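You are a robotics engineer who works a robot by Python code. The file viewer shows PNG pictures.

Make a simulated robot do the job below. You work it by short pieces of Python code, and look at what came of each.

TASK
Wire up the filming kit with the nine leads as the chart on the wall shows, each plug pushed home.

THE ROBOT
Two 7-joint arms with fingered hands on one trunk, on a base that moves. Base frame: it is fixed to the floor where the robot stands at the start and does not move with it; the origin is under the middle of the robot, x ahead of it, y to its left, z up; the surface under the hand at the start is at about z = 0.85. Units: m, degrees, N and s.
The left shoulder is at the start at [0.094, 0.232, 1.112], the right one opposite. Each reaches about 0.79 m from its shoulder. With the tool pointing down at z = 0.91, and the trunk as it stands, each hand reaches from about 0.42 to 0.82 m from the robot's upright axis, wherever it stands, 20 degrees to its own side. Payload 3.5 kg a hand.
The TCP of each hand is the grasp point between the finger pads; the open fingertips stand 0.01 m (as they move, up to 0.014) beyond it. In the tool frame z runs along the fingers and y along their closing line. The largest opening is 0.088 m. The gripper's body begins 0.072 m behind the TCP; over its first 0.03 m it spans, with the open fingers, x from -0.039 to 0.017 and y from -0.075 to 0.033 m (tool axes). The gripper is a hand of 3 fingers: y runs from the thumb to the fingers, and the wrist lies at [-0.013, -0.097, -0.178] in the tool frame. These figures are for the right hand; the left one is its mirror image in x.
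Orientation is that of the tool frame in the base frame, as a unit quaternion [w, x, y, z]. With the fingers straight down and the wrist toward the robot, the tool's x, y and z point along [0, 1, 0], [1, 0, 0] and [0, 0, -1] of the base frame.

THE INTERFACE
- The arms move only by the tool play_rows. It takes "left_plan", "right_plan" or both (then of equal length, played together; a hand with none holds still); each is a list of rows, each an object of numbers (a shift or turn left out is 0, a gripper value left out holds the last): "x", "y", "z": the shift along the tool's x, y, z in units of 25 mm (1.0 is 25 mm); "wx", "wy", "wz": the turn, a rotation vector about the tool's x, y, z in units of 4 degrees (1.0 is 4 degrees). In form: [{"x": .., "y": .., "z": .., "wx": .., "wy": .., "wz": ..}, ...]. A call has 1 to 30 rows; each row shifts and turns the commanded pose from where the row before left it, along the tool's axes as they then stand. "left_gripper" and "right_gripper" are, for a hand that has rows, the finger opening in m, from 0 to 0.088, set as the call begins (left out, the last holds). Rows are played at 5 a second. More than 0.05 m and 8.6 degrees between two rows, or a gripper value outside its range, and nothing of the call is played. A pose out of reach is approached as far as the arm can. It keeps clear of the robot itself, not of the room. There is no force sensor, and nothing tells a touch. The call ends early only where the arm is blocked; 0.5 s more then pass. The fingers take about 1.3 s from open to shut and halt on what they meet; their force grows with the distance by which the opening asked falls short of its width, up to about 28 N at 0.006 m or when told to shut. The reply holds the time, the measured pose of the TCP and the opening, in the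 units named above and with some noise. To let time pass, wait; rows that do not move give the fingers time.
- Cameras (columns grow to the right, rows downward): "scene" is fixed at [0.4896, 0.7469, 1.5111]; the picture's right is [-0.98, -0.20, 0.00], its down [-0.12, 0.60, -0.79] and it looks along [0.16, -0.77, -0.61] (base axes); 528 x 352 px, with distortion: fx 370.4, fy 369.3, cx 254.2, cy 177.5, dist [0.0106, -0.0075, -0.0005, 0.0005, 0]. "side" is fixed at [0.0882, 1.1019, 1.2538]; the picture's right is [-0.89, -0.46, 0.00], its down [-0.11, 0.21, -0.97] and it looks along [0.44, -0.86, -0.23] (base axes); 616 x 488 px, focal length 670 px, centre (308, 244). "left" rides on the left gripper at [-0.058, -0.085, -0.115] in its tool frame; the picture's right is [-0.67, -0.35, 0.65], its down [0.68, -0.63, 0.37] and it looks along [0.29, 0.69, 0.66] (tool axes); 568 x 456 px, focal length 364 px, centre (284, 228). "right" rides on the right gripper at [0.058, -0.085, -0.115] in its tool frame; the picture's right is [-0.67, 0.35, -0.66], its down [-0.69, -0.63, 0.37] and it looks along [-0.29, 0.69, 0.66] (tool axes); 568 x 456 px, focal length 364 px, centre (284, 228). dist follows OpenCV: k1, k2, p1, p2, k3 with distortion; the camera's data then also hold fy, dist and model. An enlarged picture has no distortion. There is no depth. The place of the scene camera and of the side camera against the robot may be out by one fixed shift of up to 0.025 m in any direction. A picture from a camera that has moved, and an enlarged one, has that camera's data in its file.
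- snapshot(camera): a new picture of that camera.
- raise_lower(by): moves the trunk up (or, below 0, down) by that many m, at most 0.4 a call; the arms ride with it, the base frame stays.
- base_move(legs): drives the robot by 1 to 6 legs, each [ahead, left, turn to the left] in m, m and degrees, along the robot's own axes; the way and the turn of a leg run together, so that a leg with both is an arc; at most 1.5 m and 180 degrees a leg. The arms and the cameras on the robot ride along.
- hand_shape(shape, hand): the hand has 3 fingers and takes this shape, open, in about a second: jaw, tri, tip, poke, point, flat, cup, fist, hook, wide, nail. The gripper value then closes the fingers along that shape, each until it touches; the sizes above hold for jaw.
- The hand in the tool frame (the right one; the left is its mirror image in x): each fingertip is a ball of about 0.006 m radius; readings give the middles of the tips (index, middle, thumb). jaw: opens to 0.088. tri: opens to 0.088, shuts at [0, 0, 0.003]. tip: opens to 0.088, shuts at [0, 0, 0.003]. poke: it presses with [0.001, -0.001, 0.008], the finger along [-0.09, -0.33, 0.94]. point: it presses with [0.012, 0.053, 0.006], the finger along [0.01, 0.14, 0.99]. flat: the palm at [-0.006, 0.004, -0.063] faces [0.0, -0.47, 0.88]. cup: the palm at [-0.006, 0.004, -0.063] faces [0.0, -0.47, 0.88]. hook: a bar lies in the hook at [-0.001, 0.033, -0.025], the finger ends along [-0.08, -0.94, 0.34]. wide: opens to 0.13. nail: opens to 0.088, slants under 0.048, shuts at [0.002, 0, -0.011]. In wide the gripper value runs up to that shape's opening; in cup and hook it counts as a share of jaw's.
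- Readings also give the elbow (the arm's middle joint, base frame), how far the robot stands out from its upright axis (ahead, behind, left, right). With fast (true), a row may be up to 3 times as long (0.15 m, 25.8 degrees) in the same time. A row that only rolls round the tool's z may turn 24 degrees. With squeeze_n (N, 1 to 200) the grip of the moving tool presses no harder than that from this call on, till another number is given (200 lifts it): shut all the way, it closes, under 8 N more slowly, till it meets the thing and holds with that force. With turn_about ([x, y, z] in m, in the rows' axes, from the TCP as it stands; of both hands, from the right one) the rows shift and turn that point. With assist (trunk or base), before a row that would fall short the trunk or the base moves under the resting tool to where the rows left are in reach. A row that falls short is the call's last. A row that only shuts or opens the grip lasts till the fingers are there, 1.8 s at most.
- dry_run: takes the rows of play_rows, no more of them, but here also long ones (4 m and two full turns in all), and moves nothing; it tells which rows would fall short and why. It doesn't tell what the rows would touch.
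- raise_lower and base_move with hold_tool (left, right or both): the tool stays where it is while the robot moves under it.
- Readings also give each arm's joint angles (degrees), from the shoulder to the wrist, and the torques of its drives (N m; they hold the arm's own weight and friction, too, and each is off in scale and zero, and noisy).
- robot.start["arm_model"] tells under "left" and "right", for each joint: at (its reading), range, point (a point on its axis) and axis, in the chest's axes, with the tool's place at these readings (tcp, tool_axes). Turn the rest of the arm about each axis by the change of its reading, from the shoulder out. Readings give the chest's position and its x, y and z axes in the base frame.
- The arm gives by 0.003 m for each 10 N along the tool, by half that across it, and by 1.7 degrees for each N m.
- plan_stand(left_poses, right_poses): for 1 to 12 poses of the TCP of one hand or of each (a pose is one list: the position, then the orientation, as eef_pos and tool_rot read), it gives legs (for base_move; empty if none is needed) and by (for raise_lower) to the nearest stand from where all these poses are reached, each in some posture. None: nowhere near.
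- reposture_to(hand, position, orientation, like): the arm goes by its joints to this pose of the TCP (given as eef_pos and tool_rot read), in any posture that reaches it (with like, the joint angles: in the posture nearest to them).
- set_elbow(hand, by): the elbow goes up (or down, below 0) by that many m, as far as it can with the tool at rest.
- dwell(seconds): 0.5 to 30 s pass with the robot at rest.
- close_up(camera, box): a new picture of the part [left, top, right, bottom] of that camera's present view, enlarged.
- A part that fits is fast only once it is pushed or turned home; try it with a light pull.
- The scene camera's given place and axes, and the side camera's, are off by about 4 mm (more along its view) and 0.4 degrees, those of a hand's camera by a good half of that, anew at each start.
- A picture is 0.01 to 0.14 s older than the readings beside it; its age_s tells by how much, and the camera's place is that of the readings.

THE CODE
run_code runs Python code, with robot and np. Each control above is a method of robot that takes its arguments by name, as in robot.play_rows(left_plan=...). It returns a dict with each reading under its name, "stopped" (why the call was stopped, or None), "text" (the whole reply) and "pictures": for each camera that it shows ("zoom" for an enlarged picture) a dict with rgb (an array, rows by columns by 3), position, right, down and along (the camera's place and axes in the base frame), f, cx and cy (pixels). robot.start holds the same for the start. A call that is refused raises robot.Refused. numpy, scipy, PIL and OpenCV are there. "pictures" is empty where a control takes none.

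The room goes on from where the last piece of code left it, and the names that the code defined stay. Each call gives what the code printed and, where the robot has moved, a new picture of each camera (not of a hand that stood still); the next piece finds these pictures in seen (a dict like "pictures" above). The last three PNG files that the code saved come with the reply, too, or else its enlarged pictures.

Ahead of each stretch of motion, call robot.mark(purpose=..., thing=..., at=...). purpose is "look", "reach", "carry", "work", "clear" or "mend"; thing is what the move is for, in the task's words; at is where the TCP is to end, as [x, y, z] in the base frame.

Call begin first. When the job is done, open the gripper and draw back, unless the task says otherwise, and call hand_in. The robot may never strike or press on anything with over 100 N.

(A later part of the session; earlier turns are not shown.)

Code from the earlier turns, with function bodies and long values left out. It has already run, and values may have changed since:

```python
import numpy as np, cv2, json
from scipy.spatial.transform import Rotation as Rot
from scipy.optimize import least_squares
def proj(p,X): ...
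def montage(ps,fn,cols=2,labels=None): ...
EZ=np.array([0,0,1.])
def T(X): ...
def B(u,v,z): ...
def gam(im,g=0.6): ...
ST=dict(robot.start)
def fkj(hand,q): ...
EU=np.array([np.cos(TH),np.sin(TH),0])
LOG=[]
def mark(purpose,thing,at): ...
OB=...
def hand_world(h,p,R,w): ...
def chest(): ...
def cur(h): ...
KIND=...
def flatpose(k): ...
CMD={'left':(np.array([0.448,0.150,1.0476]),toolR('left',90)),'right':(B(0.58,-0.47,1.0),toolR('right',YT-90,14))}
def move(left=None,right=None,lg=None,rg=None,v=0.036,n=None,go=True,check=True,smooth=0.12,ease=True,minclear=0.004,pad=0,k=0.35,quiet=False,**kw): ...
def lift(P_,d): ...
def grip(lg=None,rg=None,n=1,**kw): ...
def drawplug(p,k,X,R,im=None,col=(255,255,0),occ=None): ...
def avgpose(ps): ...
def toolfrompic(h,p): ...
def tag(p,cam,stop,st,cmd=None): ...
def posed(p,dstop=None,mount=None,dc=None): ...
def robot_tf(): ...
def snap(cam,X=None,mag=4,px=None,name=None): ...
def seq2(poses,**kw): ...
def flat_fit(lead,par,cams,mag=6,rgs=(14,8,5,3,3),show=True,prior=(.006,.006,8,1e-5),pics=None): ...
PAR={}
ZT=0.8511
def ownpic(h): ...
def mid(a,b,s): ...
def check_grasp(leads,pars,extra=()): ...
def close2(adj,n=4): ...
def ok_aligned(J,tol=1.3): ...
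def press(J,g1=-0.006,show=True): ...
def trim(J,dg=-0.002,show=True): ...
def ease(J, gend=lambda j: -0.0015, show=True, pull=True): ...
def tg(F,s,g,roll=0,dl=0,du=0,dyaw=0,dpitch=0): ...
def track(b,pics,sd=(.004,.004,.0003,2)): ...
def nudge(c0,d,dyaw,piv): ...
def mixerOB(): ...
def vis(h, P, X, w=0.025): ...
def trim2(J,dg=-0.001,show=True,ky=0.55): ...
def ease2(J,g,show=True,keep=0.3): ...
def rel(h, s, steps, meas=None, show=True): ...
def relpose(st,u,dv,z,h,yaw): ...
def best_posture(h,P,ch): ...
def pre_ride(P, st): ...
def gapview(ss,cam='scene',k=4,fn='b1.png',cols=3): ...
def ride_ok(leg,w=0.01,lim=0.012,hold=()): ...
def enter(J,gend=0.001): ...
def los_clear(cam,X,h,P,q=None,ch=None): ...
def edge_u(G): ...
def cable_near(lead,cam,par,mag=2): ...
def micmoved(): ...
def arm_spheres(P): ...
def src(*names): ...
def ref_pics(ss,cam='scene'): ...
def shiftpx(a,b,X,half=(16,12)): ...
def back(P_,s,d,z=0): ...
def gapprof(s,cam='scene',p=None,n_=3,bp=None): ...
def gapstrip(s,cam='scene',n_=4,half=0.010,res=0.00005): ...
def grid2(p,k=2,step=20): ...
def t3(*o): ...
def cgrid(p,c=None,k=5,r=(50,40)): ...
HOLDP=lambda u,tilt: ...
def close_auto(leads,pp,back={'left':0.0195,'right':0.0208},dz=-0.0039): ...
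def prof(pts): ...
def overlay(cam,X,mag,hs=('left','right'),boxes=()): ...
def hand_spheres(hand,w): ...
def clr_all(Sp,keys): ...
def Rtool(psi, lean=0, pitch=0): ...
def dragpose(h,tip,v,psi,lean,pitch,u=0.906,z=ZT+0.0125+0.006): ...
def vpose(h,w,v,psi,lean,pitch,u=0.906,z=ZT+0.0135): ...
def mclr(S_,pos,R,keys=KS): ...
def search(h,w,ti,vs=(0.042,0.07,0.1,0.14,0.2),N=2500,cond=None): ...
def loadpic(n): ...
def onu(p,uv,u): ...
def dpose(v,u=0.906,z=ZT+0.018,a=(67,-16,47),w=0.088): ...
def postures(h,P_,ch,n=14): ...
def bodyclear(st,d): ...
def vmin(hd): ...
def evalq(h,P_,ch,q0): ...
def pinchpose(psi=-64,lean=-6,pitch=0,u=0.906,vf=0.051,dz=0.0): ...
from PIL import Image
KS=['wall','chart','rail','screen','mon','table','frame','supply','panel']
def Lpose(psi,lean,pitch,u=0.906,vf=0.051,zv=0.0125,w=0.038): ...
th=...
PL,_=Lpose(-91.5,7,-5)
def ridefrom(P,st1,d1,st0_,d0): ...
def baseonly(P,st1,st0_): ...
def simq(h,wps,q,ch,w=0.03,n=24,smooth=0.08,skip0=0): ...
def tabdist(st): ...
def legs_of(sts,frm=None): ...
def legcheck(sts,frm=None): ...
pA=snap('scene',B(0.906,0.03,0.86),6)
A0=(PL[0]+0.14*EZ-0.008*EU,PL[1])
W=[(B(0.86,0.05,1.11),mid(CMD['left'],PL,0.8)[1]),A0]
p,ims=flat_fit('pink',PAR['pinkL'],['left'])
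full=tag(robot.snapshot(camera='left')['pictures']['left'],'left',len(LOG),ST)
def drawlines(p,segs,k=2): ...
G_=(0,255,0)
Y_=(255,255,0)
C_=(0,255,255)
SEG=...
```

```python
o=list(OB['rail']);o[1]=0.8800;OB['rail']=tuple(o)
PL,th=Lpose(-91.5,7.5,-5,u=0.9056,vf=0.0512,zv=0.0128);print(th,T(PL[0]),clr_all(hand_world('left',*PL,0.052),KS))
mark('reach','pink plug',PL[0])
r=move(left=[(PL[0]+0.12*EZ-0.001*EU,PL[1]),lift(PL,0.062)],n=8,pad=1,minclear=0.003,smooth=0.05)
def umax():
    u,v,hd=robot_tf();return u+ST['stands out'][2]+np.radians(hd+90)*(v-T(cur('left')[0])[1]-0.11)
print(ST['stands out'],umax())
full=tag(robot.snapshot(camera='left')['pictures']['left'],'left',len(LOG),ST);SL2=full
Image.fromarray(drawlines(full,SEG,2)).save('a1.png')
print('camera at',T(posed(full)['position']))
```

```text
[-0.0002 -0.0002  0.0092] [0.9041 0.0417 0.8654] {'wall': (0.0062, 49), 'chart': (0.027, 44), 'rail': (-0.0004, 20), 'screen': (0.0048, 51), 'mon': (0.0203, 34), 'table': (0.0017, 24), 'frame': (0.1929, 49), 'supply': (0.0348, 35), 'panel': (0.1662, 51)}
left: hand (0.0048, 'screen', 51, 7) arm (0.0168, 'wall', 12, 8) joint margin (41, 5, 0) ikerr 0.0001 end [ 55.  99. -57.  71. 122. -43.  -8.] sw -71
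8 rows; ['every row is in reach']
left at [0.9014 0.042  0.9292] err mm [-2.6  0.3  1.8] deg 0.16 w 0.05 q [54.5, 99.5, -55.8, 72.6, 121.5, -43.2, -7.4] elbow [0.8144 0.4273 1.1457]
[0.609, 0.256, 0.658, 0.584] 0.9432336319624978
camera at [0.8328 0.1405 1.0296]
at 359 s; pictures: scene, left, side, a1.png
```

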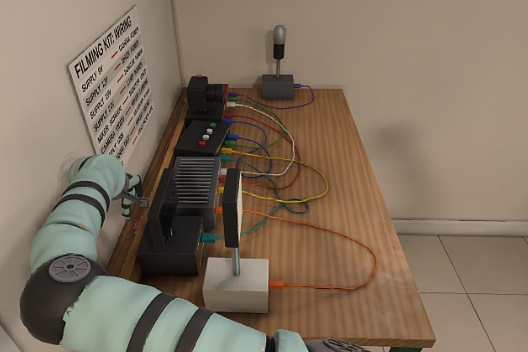

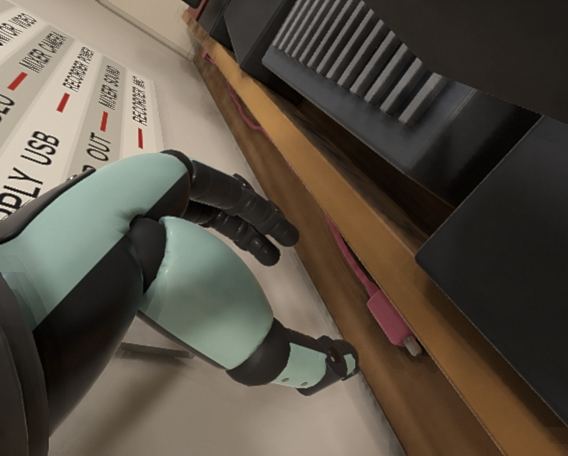

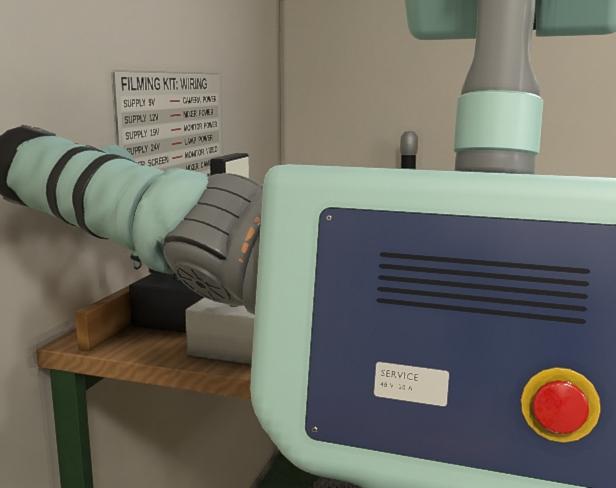

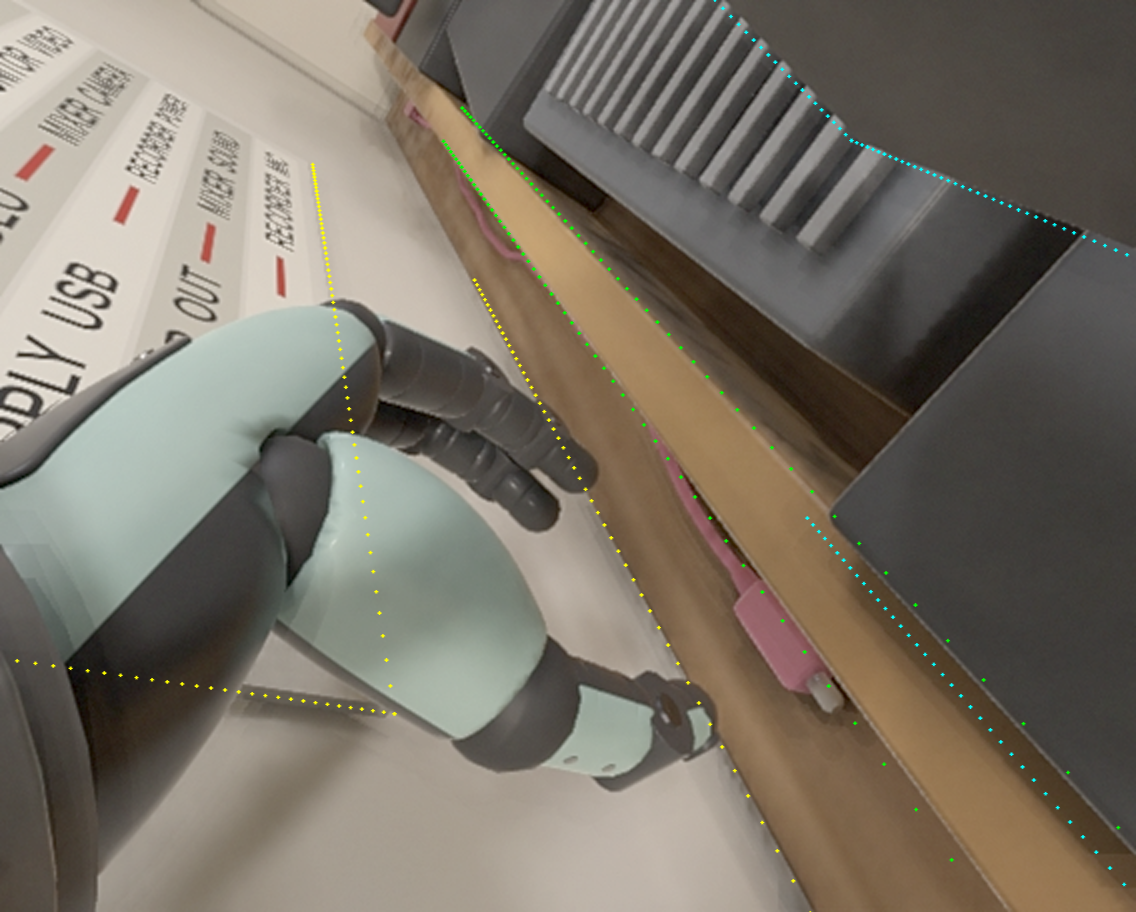

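```python
rr=robot.snapshot(camera='scene');print({k:v for k,v in rr.items() if k not in('pictures',)}.keys());print(rr['text'][:1500])
x,R=cur('left')
a=snap('scene',x+R@np.array([0.013,-0.097,-0.178]),4);b=snap('scene',x+R@np.array([-0.05,-0.06,-0.09]),5)
montage([cv2.resize(gam(i['rgb']),None,fx=1.7,fy=1.7) for i in(a,b)],'a1.png',2)
print([ (l.get('left_joint torques')) for l in LOG[-3:]]);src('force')
```

```text
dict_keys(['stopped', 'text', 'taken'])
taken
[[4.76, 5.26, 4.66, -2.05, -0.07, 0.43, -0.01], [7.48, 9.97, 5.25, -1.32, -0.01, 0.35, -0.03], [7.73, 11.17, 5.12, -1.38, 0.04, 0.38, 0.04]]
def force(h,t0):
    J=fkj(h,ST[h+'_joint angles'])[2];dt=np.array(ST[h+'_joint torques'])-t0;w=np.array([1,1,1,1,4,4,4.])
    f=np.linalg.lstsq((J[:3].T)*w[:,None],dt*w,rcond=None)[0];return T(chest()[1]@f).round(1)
at 359 s; pictures: a1.png
```

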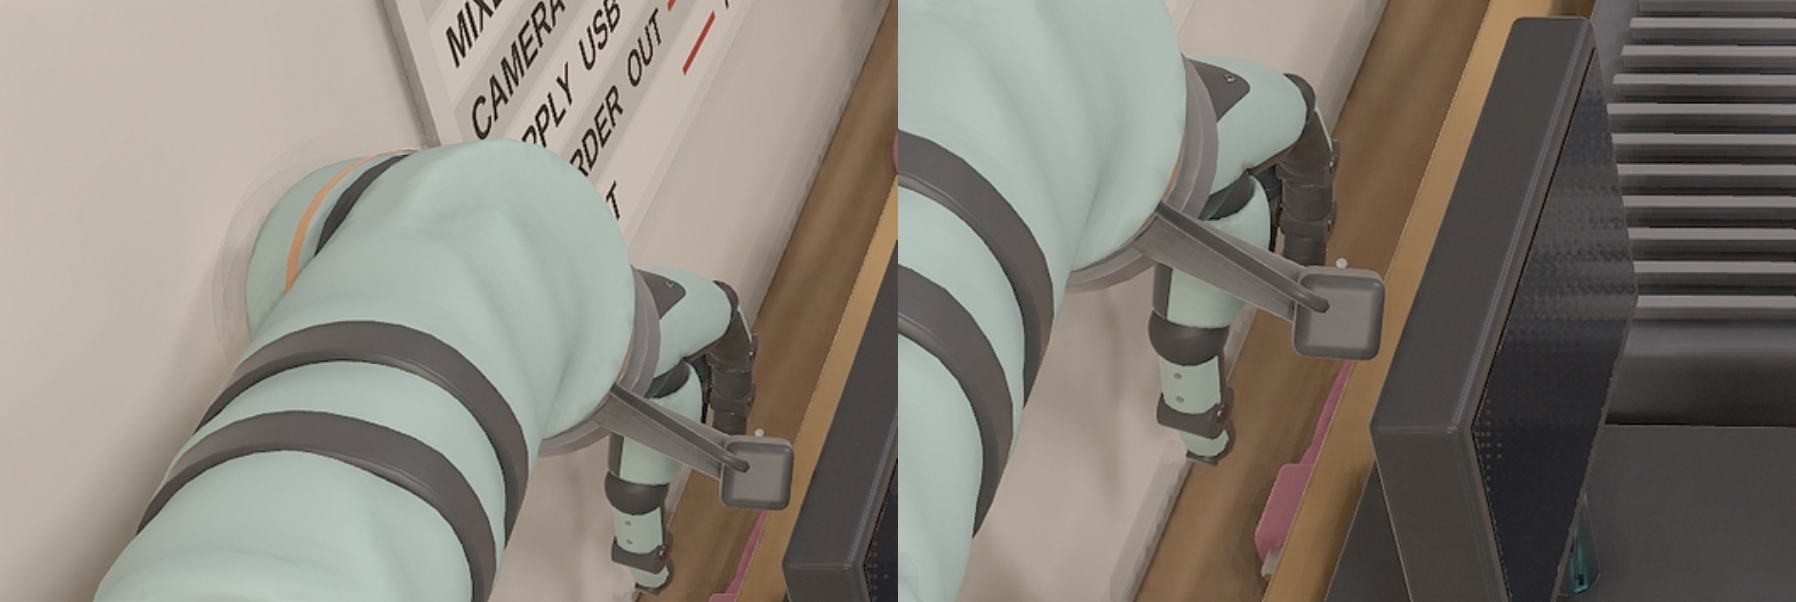

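```python
def settled(h,n=6):
    Ps=[toolfrompic(h,robot.snapshot(camera=h)['pictures'][h]) for _ in range(n)];P=avgpose(Ps);return P,np.std([T(a[0]) for a in Ps],0)*1000
P,sd=settled('left');tgt=lift(PL,0.062);print('settled - target mm',(T(P[0]-tgt[0])*1000).round(1),sd.round(1),'rot',np.degrees(T(Rot.from_matrix(P[1]@tgt[1].T).as_rotvec())).round(2),'CMD - target',(T(CMD['left'][0]-tgt[0])*1000).round(1))
z=snap('left',B(0.9055,0.04,0.857),4.5);z['tool']=P
p2,ims=flat_fit('pink',PAR['pinkL'],['left'],pics=[z]);Image.fromarray(cv2.resize(ims[0],None,fx=1.6,fy=1.6)).save('a2.png')
```

```text
settled - target mm [-3.6  0.5  1.1] [0. 0. 0.] rot [ 0.12  0.1  -0.2 ] CMD - target [-0.9  0.1  0.6]
pink [ 0.9039  0.0515 90.5763] [51]
at 359 s; pictures: a2.png
```

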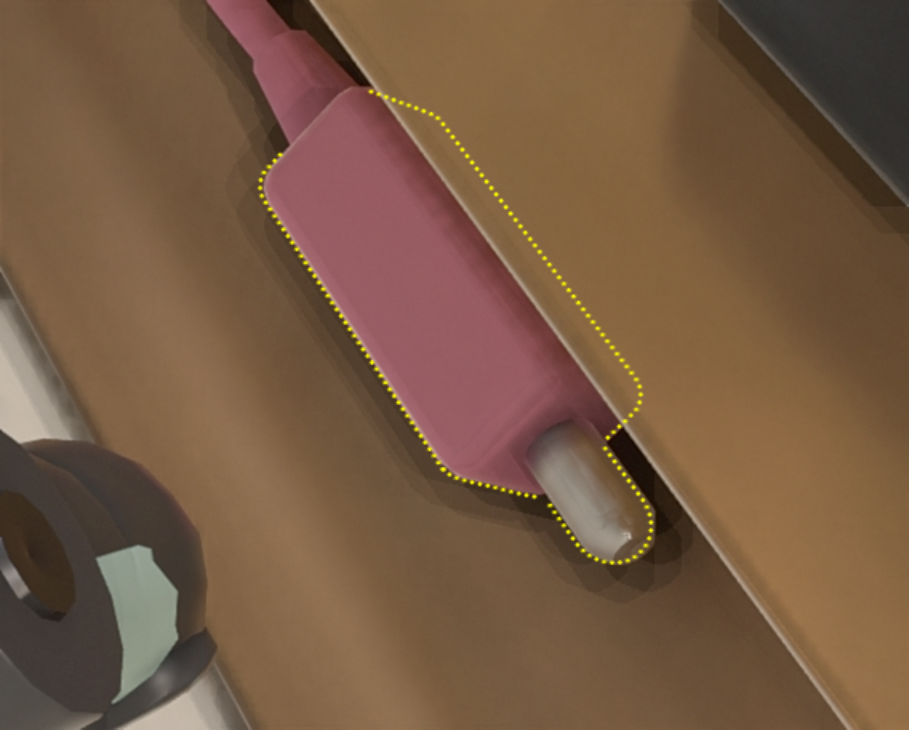

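```python
q=ST['left_joint angles'];x,Rc,J,P7=fkj('left',q);ch=chest();Ax=J[3:].T
f=ch[1].T@(10*EU);pt=P7[6]
print('torque for 10 N on the wall at the wrist',np.round([Ax[i]@np.cross(pt-P7[i],f) for i in range(7)],2))
# gravity model fitted on free-air logs
def regr(q,Rch):
    x,Rc,J,P=fkj('left',q);Ax=J[3:].T;g=Rch.T@EZ
    pts=[(P[1],1),(P[3],2),(P[3],3),(P[5],4),(P[6],5),(x,6),(x+0.1*Rc[:,0],6),(x+0.1*Rc[:,1],6),(x+0.1*Rc[:,2],6)]
    return np.array([[Ax[i]@np.cross(p-P[i],g) if i<=k else 0 for p,k in pts] for i in range(7)])
LL=[l for l in LOG if 'left_joint torques' in l and 'chest axes' in l]
A_=np.array([regr(l['left_joint angles'],np.array(l['chest axes']).T) for l in LL]);Y_t=np.array([l['left_joint torques'] for l in LL])
out=[]
for j in range(4):
    X=np.c_[A_[:,j,:],np.ones(len(LL))]
    s=least_squares(lambda b:np.r_[X@b-Y_t[:,j],0.003*b],np.zeros(10),loss='cauchy',f_scale=0.3).x;e=Y_t[:,j]-X@s;out.append(e[-6:]);print(j+1,'mad',np.median(abs(e)).round(2),e[-6:].round(2))
```

```text
torque for 10 N on the wall at the wrist [-1.17  2.72 -0.79 -3.12 -0.32  0.01  0.  ]
1 mad 0.27 [-0.03 -0.02  0.27 -0.04 -0.04  0.33]
2 mad 0.43 [-0.29  0.2   0.78  0.63  0.37  0.13]
3 mad 0.18 [ 0.03  0.09  0.13 -0.31  0.   -0.09]
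4 mad 0.28 [ 0.01  0.11  0.06  0.3  -0.07  0.07]
at 359 s; pictures: none, as the robot has not moved
```

```python
CMD['left']=(tgt[0]+B(-0.0022,0.0003,0.0014),tgt[1]);o=list(OB['rail']);o[1]=0.8790;OB['rail']=tuple(o)
PL,th=Lpose(-91.5,7.5,-5,u=0.9054,vf=0.0513,zv=0.0128)
r=move(left=[lift(PL,0.04),lift(PL,0.007)],n=7,pad=2,minclear=0.0,smooth=0.04,k=0.0)
P,sd=settled('left',1);print('pic pose - target',(T(P[0]-lift(PL,0.007)[0])*1000).round(1),umax(),ST['left_fingertips'])
def resid(h='left'):
    X=regr(ST['left_joint angles'],chest()[1]);return np.round([ST['left_joint torques'][j]-np.r_[X[j],1]@GS[j] for j in range(4)],2)
GS=[]
for j in range(4):
    X=np.c_[A_[:,j,:],np.ones(len(LL))];GS.append(least_squares(lambda b:np.r_[X@b-Y_t[:,j],0.003*b],np.zeros(10),loss='cauchy',f_scale=0.3).x)
print(resid())
a=snap('scene',B(0.906,0.045,0.875),6);b=ownpic('left')
montage([cv2.resize(gam(i['rgb']),None,fx=1.6,fy=1.6) for i in(a,b)],'a1.png',2)
```

```text
left: hand (0.0016, 'rail', 18, 7) arm (0.0169, 'wall', 12, 7) joint margin (43, 5, 0) ikerr 0.0001 end [ 50.  95. -57.  70. 120. -35. -12.] sw -69
7 rows; ['every row is in reach']
left at [0.903  0.0409 0.8705] err mm [-0.9 -0.9 -1.9] deg 0.21 w 0.05 q [51.2, 95.0, -59.7, 70.4, 121.0, -34.6, -12.4] elbow [0.8126 0.4177 1.1257]
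pic pose - target [-0.6  0.4 -1.2] 0.9462262023676615 [[-0.0051, 0.0322, 0.0038], [0.0091, 0.0324, 0.0025], [-0.0004, -0.0328, 0.002]]
[ 0.43  0.67 -0.07  0.13]
at 361 s; pictures: scene, left, side, a1.png
```

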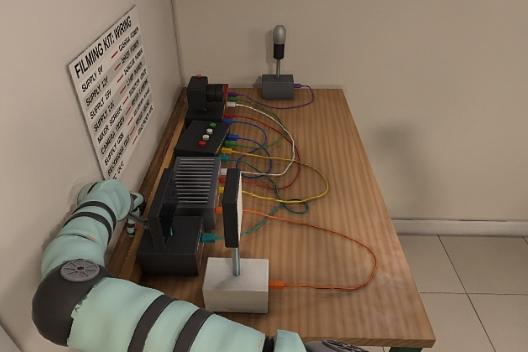

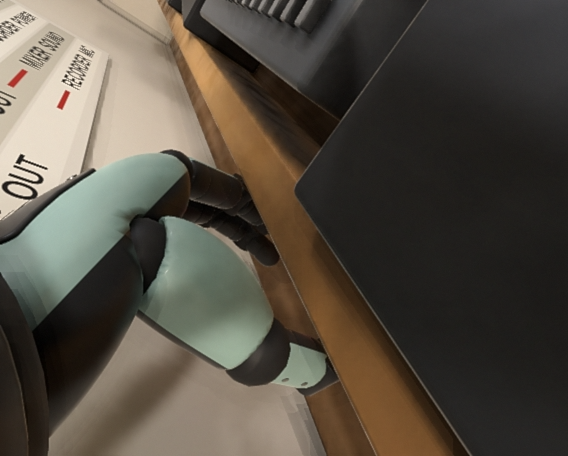

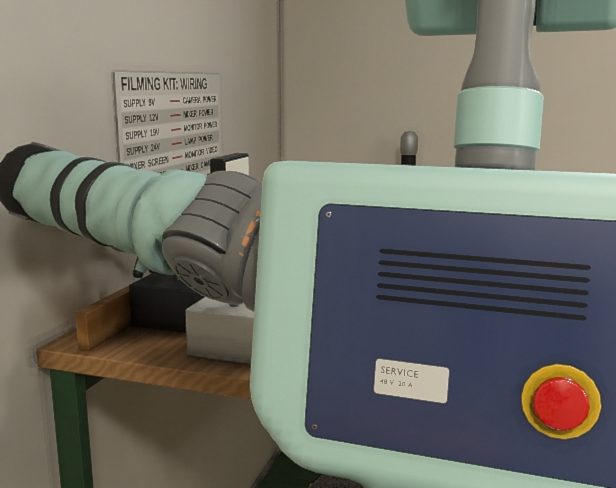

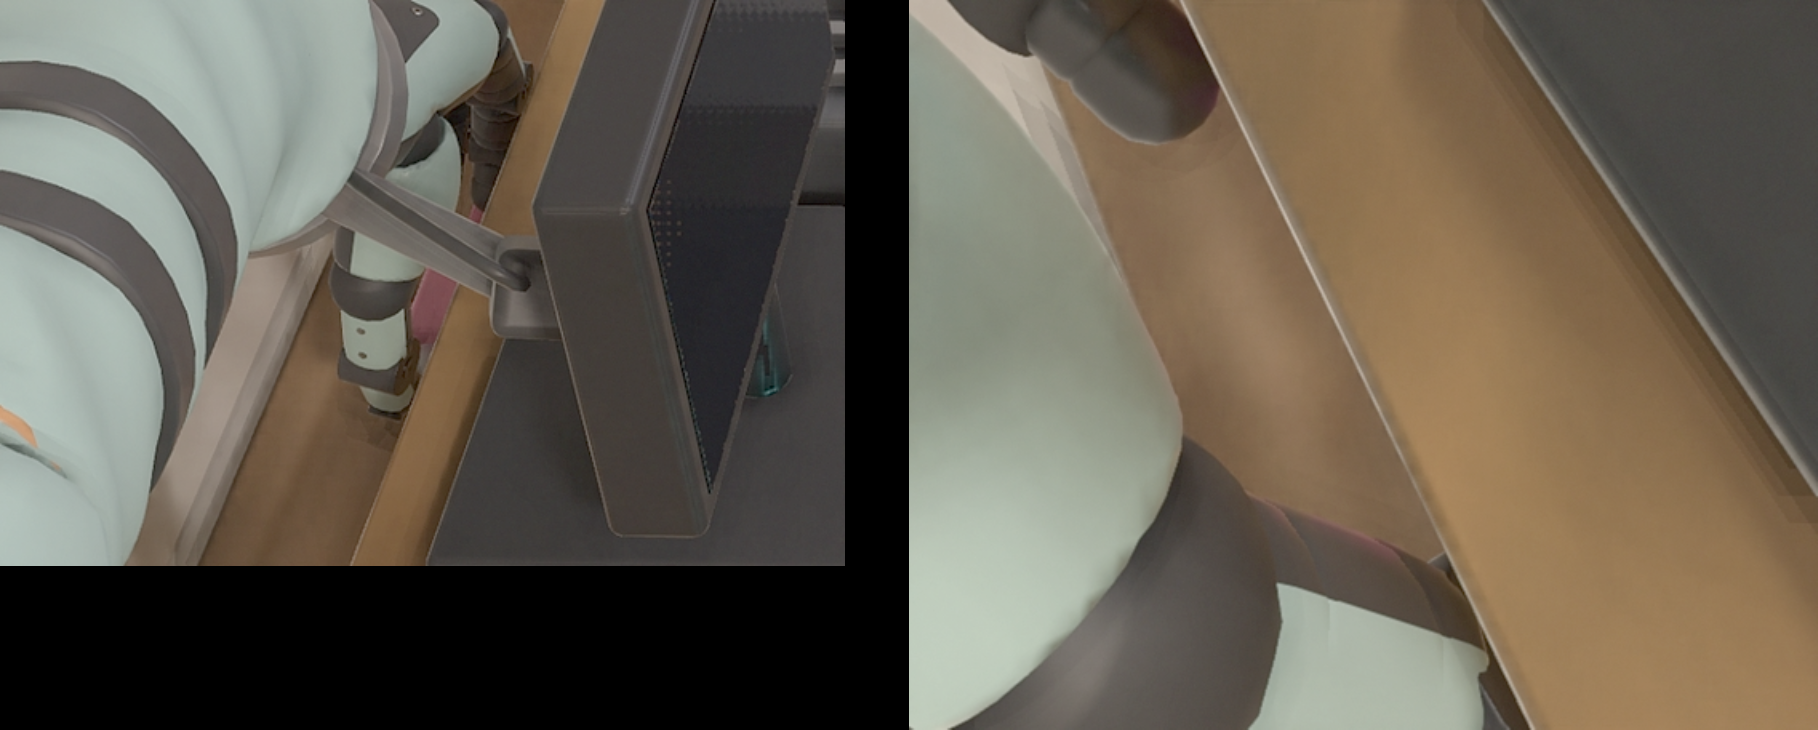

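```python
CMD['left']=(lift(PL,0.007)[0]+B(-0.0007,-0.0002,-0.0014),PL[1])
r=seq2({'left':[mid(CMD['left'],PL,0.6),PL,PL]})
print(ST['left_fingertips'],resid(),umax())
r=grip(lg=0.0,n=1,squeeze_n=7)
print(resid())
a=snap('scene',B(0.906,0.045,0.875),6);b=ownpic('left')
montage([cv2.resize(gam(i['rgb']),None,fx=1.6,fy=1.6) for i in(a,b)],'a1.png',2)
```

```text
left reading minus command mm [ 0.7 -1.   0.2] deg 0.21 w 0.05 force [2.4 8.5 9.1]
[[-0.0051, 0.0322, 0.0038], [0.0091, 0.0324, 0.0025], [-0.0004, -0.0328, 0.002]] [ 0.39  0.34 -0.02  0.19] 0.9482257751461732
left w 0.034 [[-0.0058, 0.0224, 0.0031], [0.0081, 0.0196, 0.0036], [0.0, -0.0246, 0.002]] at [0.904  0.0418 0.8668] vs cmd mm [ 0.2 -0.   1.4]
[-0.18  0.02 -0.68  0.42]
at 363 s; pictures: scene, left, side, a1.png
```

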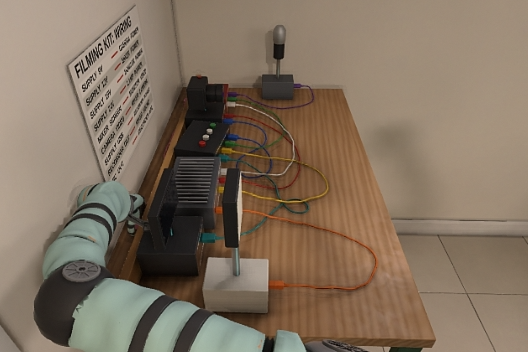

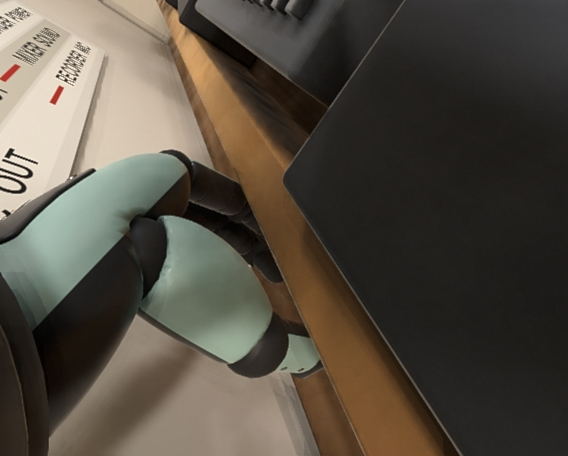

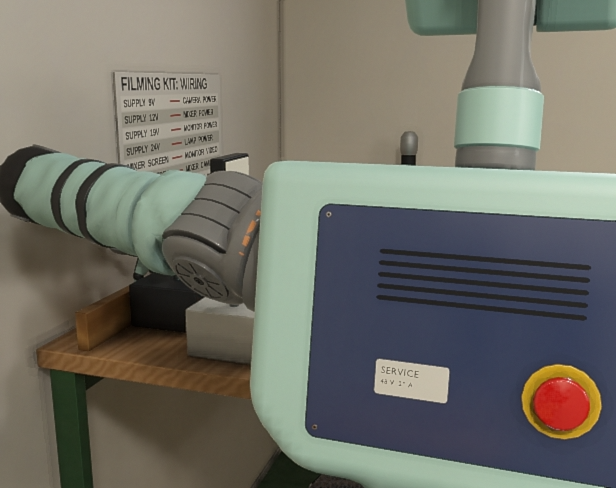

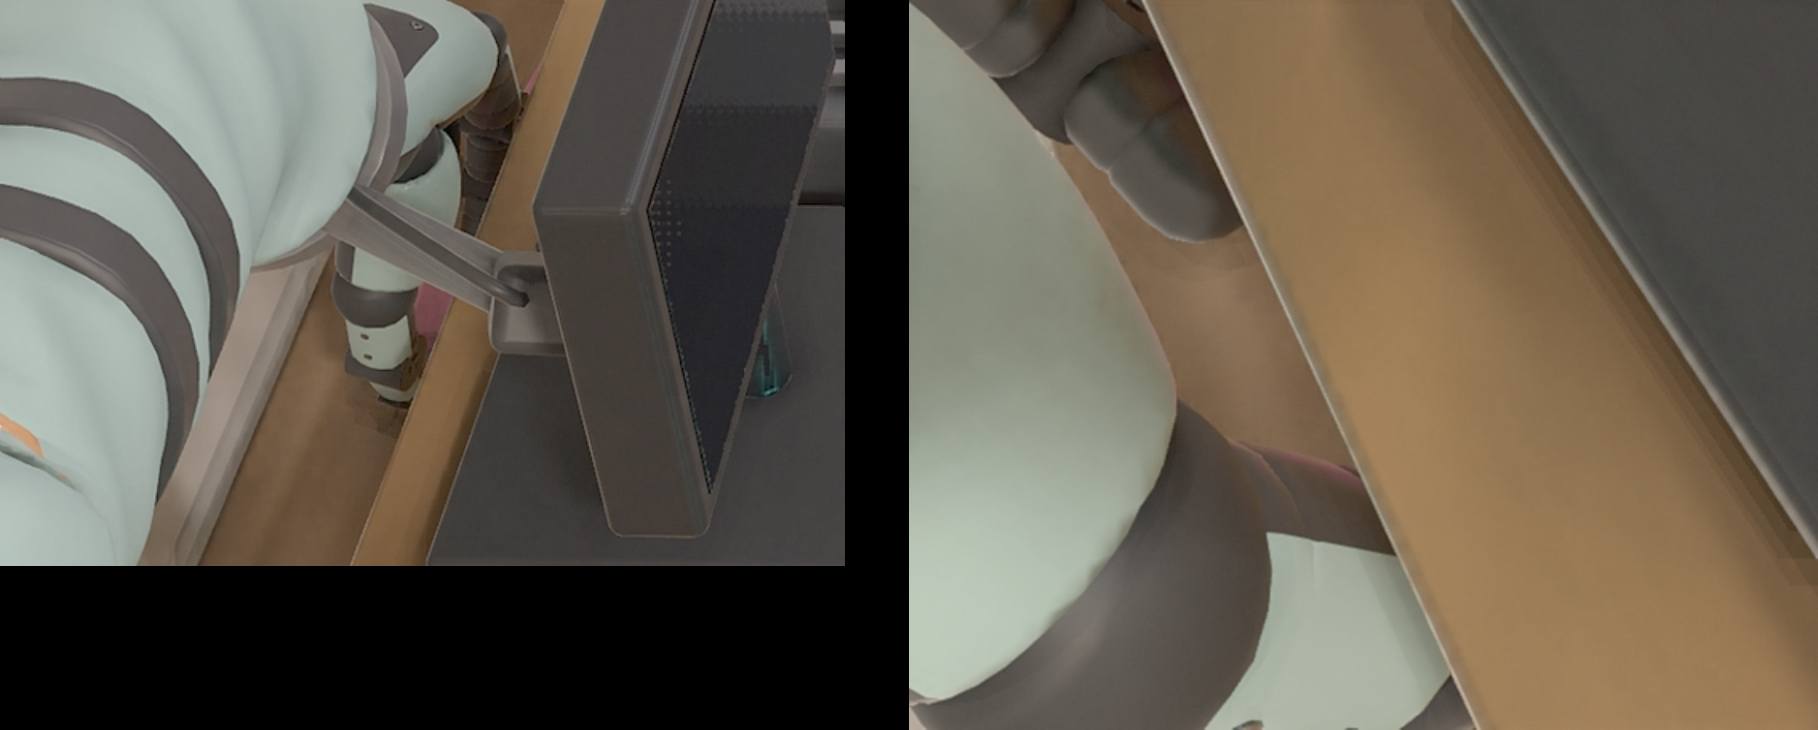

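```python
mark('carry','pink lead',lift(PL,0.035)[0])
L1=(PL[0]+0.035*EZ-0.001*EU,PL[1])
r=seq2({'left':[mid(PL,L1,s) for s in(0.12,0.35,0.65,0.9,1)]})
print(ST['left_fingertips'],resid(),umax())
a=snap('scene',B(0.906,0.045,0.895),6);b=ownpic('left')
montage([cv2.resize(gam(i['rgb']),None,fx=1.6,fy=1.6) for i in(a,b)],'a1.png',2)
```

```text
left reading minus command mm [ 1.8 -0.5 -0.1] deg 0.17 w 0.0064 force [2.3 7.7 7.9]
[[-0.0049, 0.0081, 0.0039], [0.009, 0.0072, 0.0044], [0.0001, -0.0111, 0.0017]] [ 0.38  0.22 -0.1  -0.03] 0.9472292199224721
at 364 s; pictures: scene, left, side, a1.png
```

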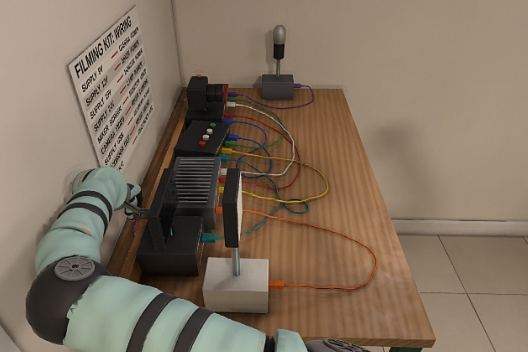

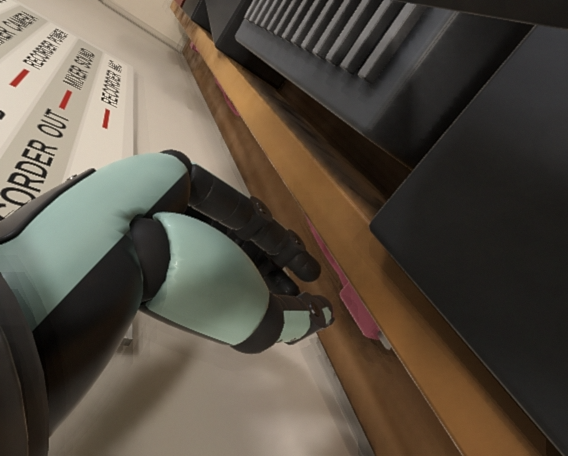

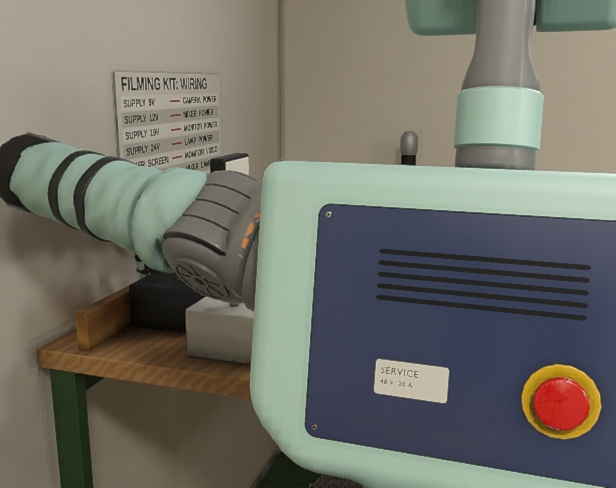

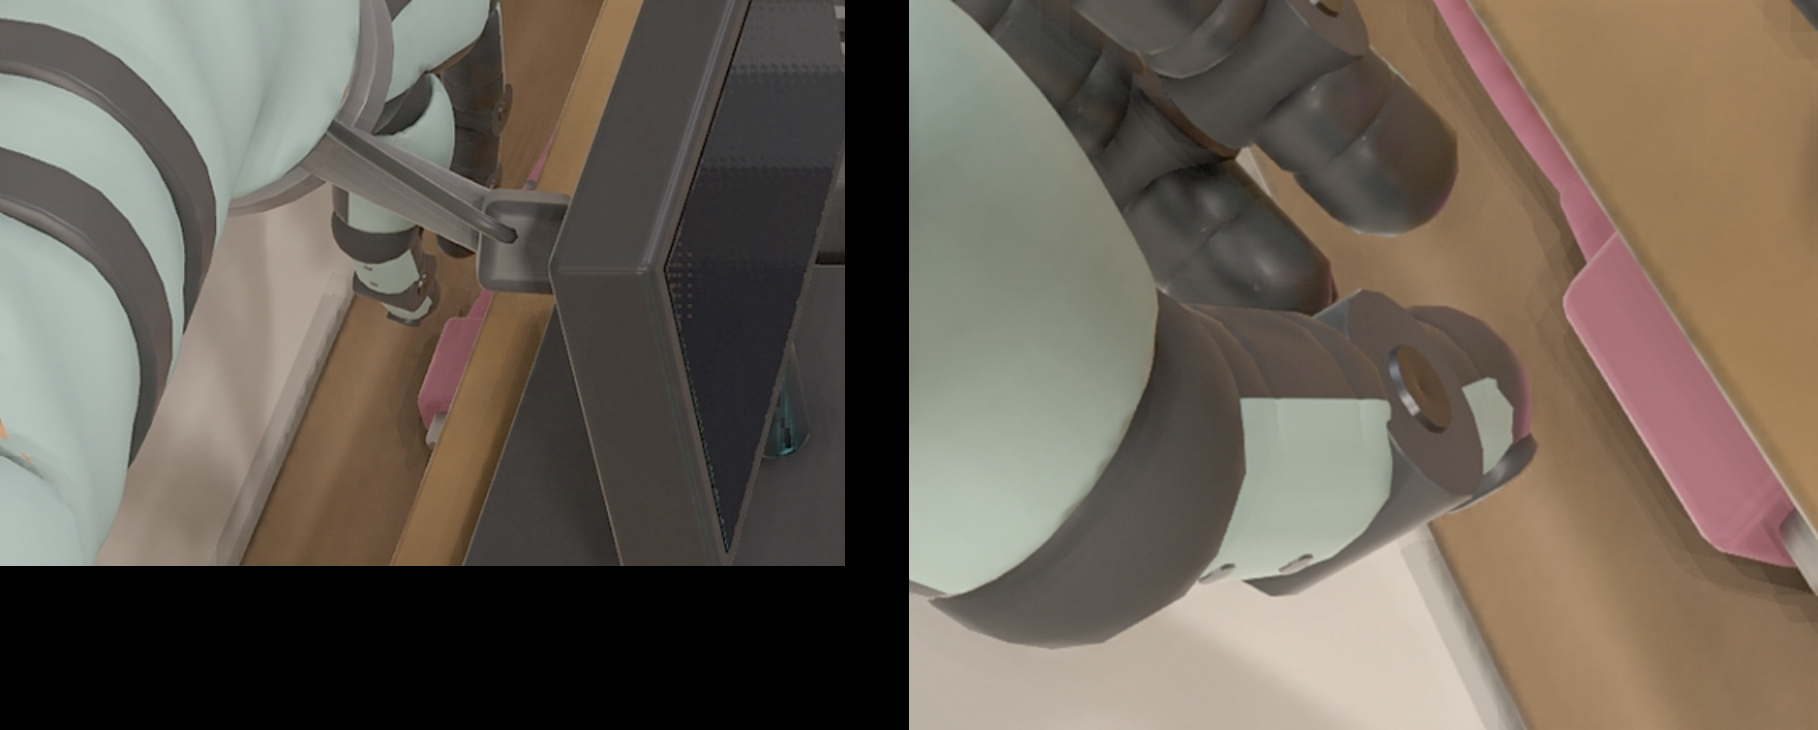

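```python
P,sd=settled('left',1);Pm=avgpose([P,cur('left'),(CMD['left'][0]+0.0007*EU,CMD['left'][1])]);print('pic',(T(P[0]-CMD['left'][0])*1000).round(1),'mean',(T(Pm[0]-CMD['left'][0])*1000).round(1))
z=snap('left',B(0.9055,0.04,0.857),3.6);z['tool']=Pm
p2,ims=flat_fit('pink',PAR['pinkL'],['left'],pics=[z],prior=(.003,.004,4,1e-5))
zs=snap('scene',B(0.906,0.04,0.86),6);i2=drawplug(posed(zs),KIND['dc'],*flatpose(KIND['dc'])(list(p2)+[0]))
montage([cv2.resize(i,None,fx=1.6,fy=1.6) for i in(ims[0],i2)],'a2.png',2)
# where the plug is in the scene picture against the picture before the pinch
print(flat_fit('pink',PAR['pinkL'],['scene'],pics=[pA],prior=(.003,.004,1,1e-5))[0],flat_fit('pink',PAR['pinkL'],['scene'],pics=[zs],prior=(.003,.004,1,1e-5))[0])
```

```text
pic [ 1.2 -0.  -0.3] mean [ 1.2 -0.2 -0.1]
pink [ 0.9041  0.0545 91.4955] [42]
pink [ 0.9065  0.0506 90.5626] [24]
pink [ 0.9062  0.0531 90.7552] [23]
[ 0.9065  0.0506 90.5626] [ 0.9062  0.0531 90.7552]
at 364 s; pictures: a2.png
```

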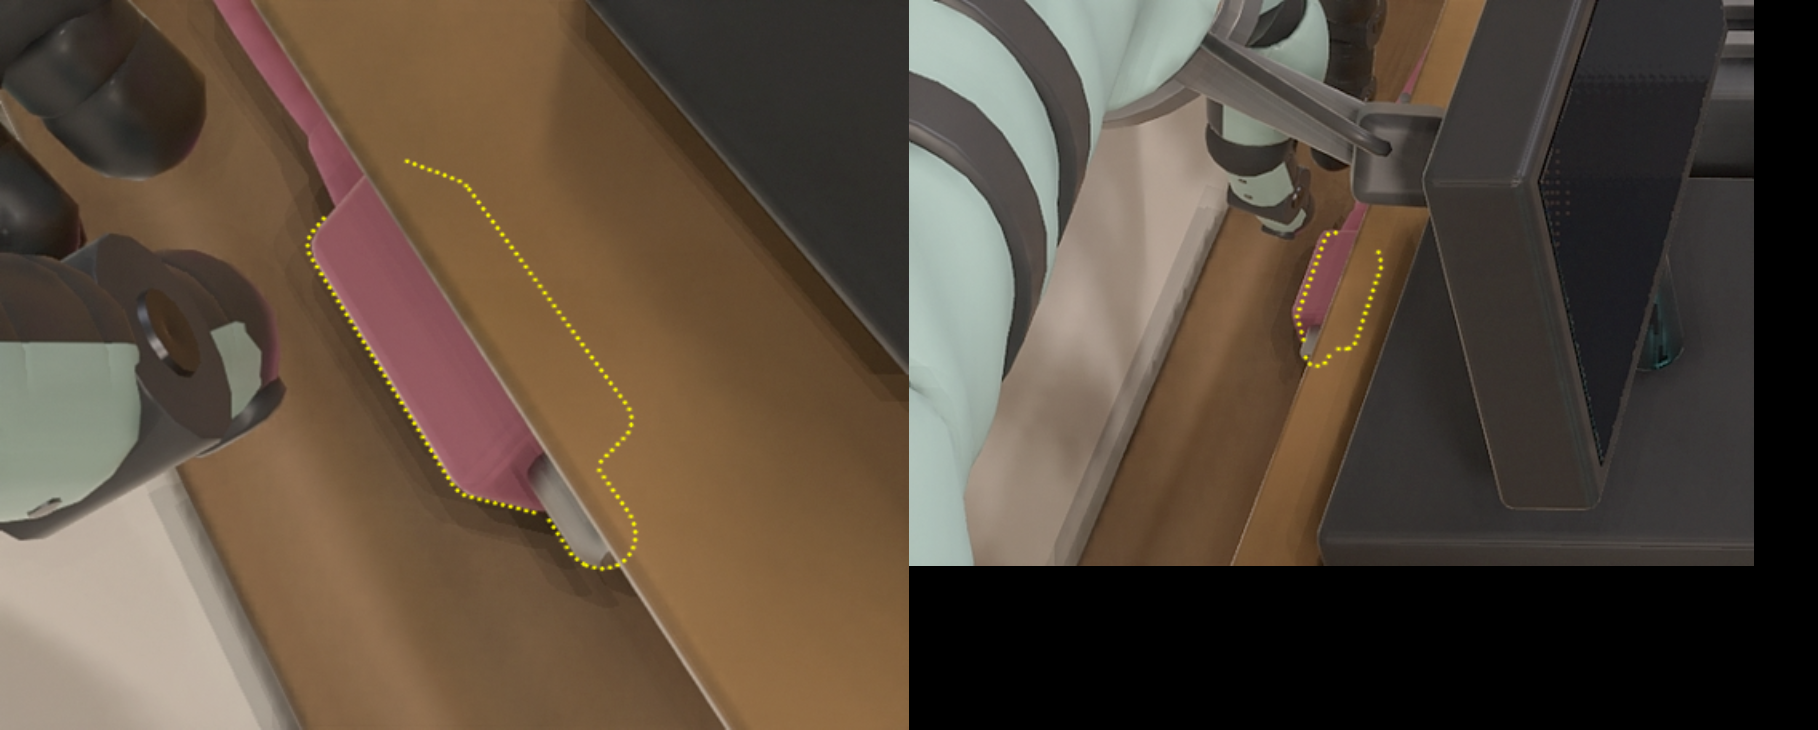

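```python
PAR['pinkL']=np.array([0.9048,0.054,91.0])
def Lpose(psi,lean,pitch,u=0.906,vf=0.051,zv=0.0125,w=0.038):
    R=Rtool(psi,lean,pitch);Pv=np.array([0.002,0.0062+w/2,0.0033]);Pt=np.array([0,-0.0062-w/2,0.002])
    x=B(u,vf-0.035,ZT+zv)-R@Pv
    return (x,R),T(x+R@Pt)-[u,vf+0.0155,ZT]
PL2,th=Lpose(-91.4,7.5,-6.7,u=0.9053,vf=0.054,zv=0.0096);print(th,T(PL2[0]),T(PL[0]),clr_all(hand_world('left',*PL2,0.052),KS))
CMD['left']=(CMD['left'][0]+B(0.001,-0.0002,0),CMD['left'][1]);c0=CMD['left']
mark('mend','pink plug',PL2[0])
r=seq2({'left':[mid(c0,PL2,s) for s in(0.04,0.14,0.32,0.55,0.76,0.92,1,1)]},left_gripper=0.052)
print(ST['left_fingertips'],resid(),umax());P,_=settled('left',1);print('pic',(T(P[0]-CMD['left'][0])*1000).round(1))
a=snap('scene',B(0.906,0.045,0.875),6);b=ownpic('left')
montage([cv2.resize(gam(i['rgb']),None,fx=1.6,fy=1.6) for i in(a,b)],'a1.png',2)
```

```text
[-0.0002 -0.0003  0.0048] [0.9039 0.0445 0.8608] [0.9039 0.0418 0.8654] {'wall': (0.006, 49), 'chart': (0.0282, 44), 'rail': (0.0002, 21), 'screen': (0.005, 51), 'mon': (0.0185, 34), 'table': (-0.0039, 24), 'frame': (0.1852, 49), 'supply': (0.0333, 35), 'panel': (0.1689, 51)}
left reading minus command mm [1.  0.8 4.1] deg 0.14 w 0.0526 force [3.1 8.8 4.6]
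[[-0.0055, 0.032, 0.0035], [0.0097, 0.0306, 0.0046], [-0.0002, -0.0332, 0.0033]] [-1.07 -1.88 -2.27  0.14] 0.9472565404606037
pic [0.4 2.2 4.4]
at 366 s; pictures: scene, left, side, a1.png
```

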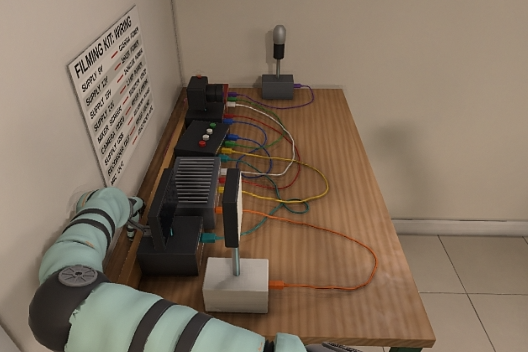

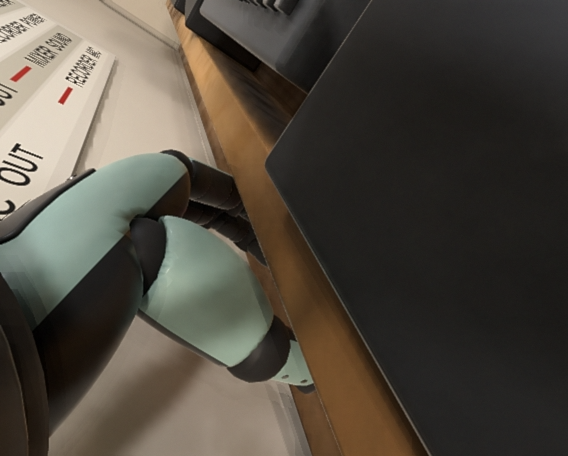

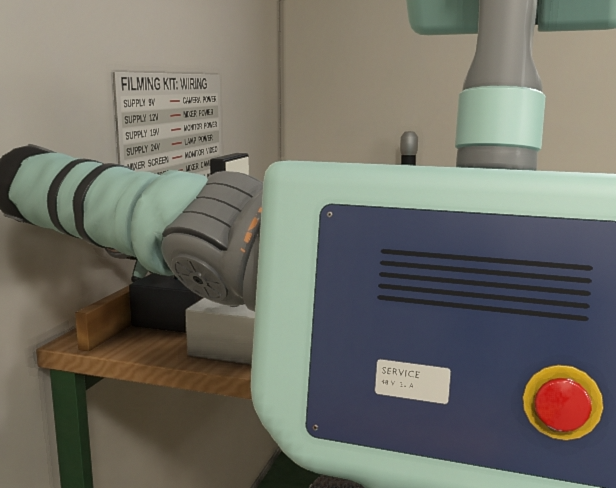

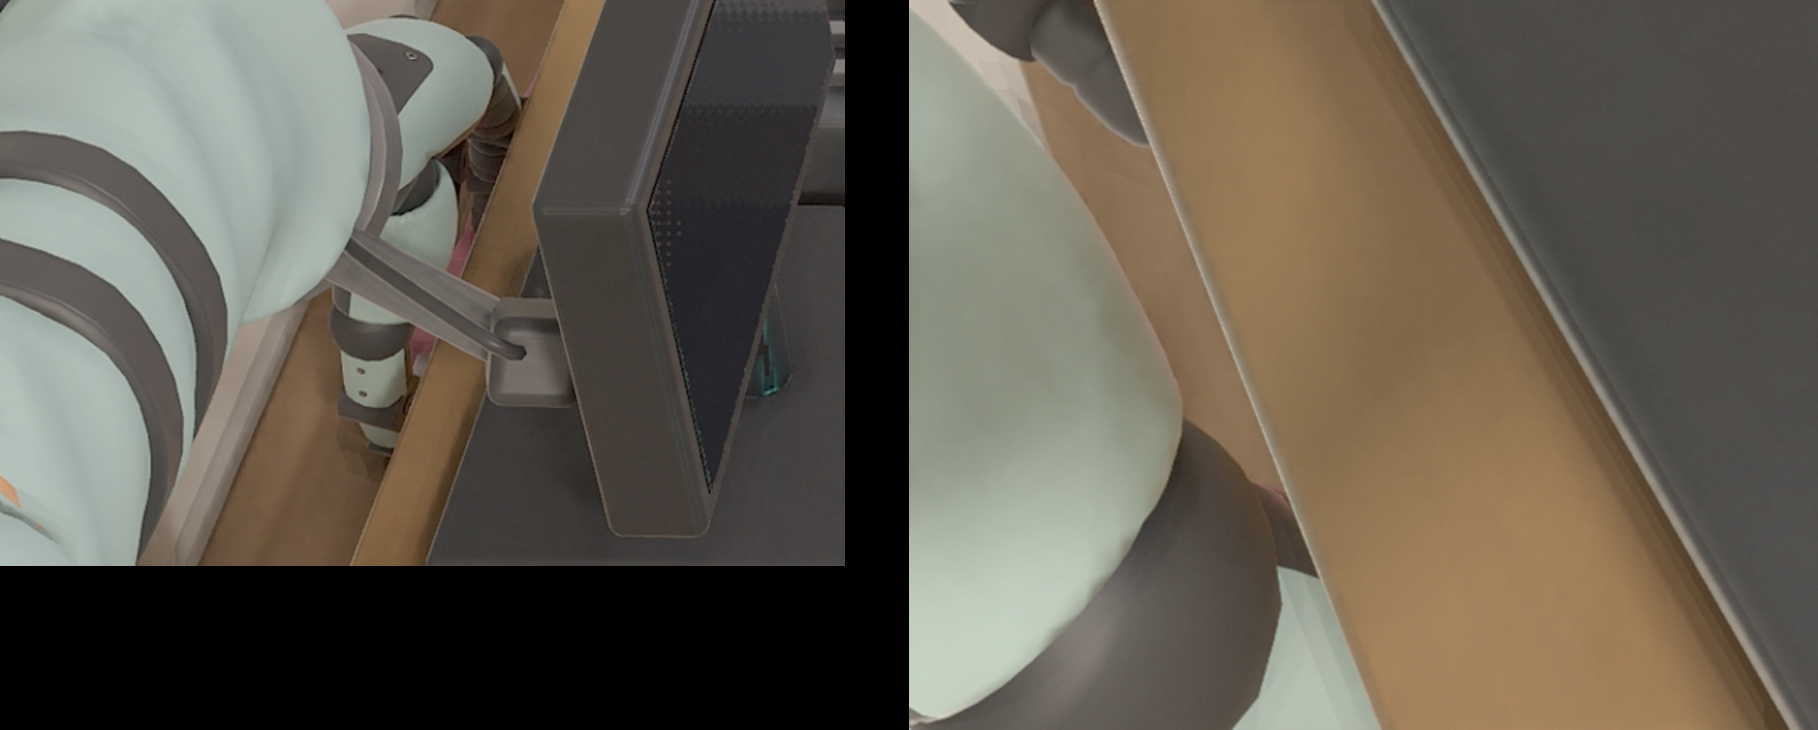

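```python
LL=[l for l in LOG if 'left_joint torques' in l and 'chest axes' in l]
A_=np.array([regr(l['left_joint angles'],np.array(l['chest axes']).T) for l in LL]);Y_t=np.array([l['left_joint torques'] for l in LL]);GS=[];E_=[]
for j in range(7):
    X=np.c_[A_[:,j,:],np.ones(len(LL))];GS.append(least_squares(lambda b:np.r_[X@b-Y_t[:,j],0.003*b],np.zeros(10),loss='cauchy',f_scale=0.3 if j<4 else 0.05).x);E_.append(Y_t[:,j]-X@GS[-1])
E_=np.array(E_).T;print(E_[-8:].round(2));sg_=np.median(abs(E_),0)*1.5;print(sg_.round(2))
def contact(dt,pts):
    x,Rc,J,P7=fkj('left',ST['left_joint angles']);Ax=J[3:].T;ch=chest()
    for n,p_ in pts.items():
        pt=x+Rc@np.array(p_);M=np.array([np.cross(Ax[i],pt-P7[i]) for i in range(7)]);f,rs=np.linalg.lstsq(M/sg_[:,None],dt/sg_,rcond=None)[:2];print(n,'force by the robot',T(ch[1]@f).round(1),'chi2',rs.round(1))
PTS={'thumb':(0,-0.033,0.009),'fingers':(0.002,0.032,0.009),'index knuckle':(-0.016,0.04,-0.045),'thumb base':(-0.015,-0.03,-0.045),'camera':(-0.07,-0.09,-0.11),'wrist':(0.058,-0.097,-0.178)}
contact(E_[-1]-E_[[-4,-5]].mean(0),PTS)
```

```text
[[-0.02  0.55 -0.3   0.29  0.1   0.11 -0.02]
 [-0.17  0.25  0.02 -0.1  -0.05  0.01 -0.03]
 [ 0.13 -0.02 -0.08  0.02  0.    0.04  0.04]
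 [ 0.2   0.52 -0.05  0.07  0.02 -0.01  0.03]
 [ 0.16  0.18 -0.    0.12 -0.04  0.02  0.01]
 [-0.41 -0.13 -0.66  0.35  0.08 -0.15  0.01]
 [ 0.17  0.07 -0.09 -0.09  0.01 -0.   -0.02]
 [-1.33 -2.03 -2.25  0.07 -0.16 -0.4   0.01]]
[0.41 0.64 0.26 0.42 0.08 0.06 0.05]
thumb force by the robot [ 0.6 -0.2 -5.7] chi2 [5.7]
fingers force by the robot [ 1.1 -2.6 -6.1] chi2 [4.1]
index knuckle force by the robot [ 1.2 -3.7 -6.2] chi2 [5.2]
thumb base force by the robot [-0.  -0.4 -5.7] chi2 [7.9]
camera force by the robot [-3.6  2.2 -4.2] chi2 [39.4]
wrist force by the robot [  9.7 -11.2  -8.3] chi2 [48.]
at 366 s; pictures: none, as the robot has not moved
```

```python
PL3,th=Lpose(-91.4,7.5,-4.4,u=0.9053,vf=0.054,zv=0.0096)
zt=T(PL3[0]+PL3[1]@np.array([0,-0.033,0.003]))[2];PL3=(PL3[0]+(0.8571-zt)*EZ-0.0005*EU,PL3[1]);print(T(PL3[0]),'V height',T(PL3[0]+PL3[1]@np.array([0.002,0.0245,0.0035]))[2]-ZT)
c0=CMD['left'];r=seq2({'left':[mid(c0,PL3,0.6),PL3,PL3]});print(ST['left_fingertips'],resid(),umax())
a0=snap('scene',B(0.906,0.045,0.875),6)
r=grip(lg=0.0,n=1,squeeze_n=7)
print(resid())
a=snap('scene',B(0.906,0.045,0.875),6);b=ownpic('left')
montage([cv2.resize(gam(i['rgb'])[60:320,150:400],None,fx=3,fy=3) for i in(a0,a)],'a1.png',2)
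```

```text
[0.9033 0.0444 0.8626] V height 0.010142399999645946
left reading minus command mm [ 0.8 -0.2  0.6] deg 0.14 w 0.0527 force [2.2 9.  9.7]
[[-0.0055, 0.032, 0.0035], [0.0097, 0.0306, 0.0046], [-0.0002, -0.0332, 0.0033]] [-0.24  0.67 -0.18  0.23] 0.9452490627427402
left w 0.0326 [[-0.0048, 0.0214, 0.0029], [0.0095, 0.0184, 0.0031], [0.0006, -0.0234, 0.0025]] at [0.9041 0.0441 0.8635] vs cmd mm [ 0.8 -0.4  0.9]
[-0.6  -0.22 -0.12 -0.15]
at 368 s; pictures: scene, left, side, a1.png
```

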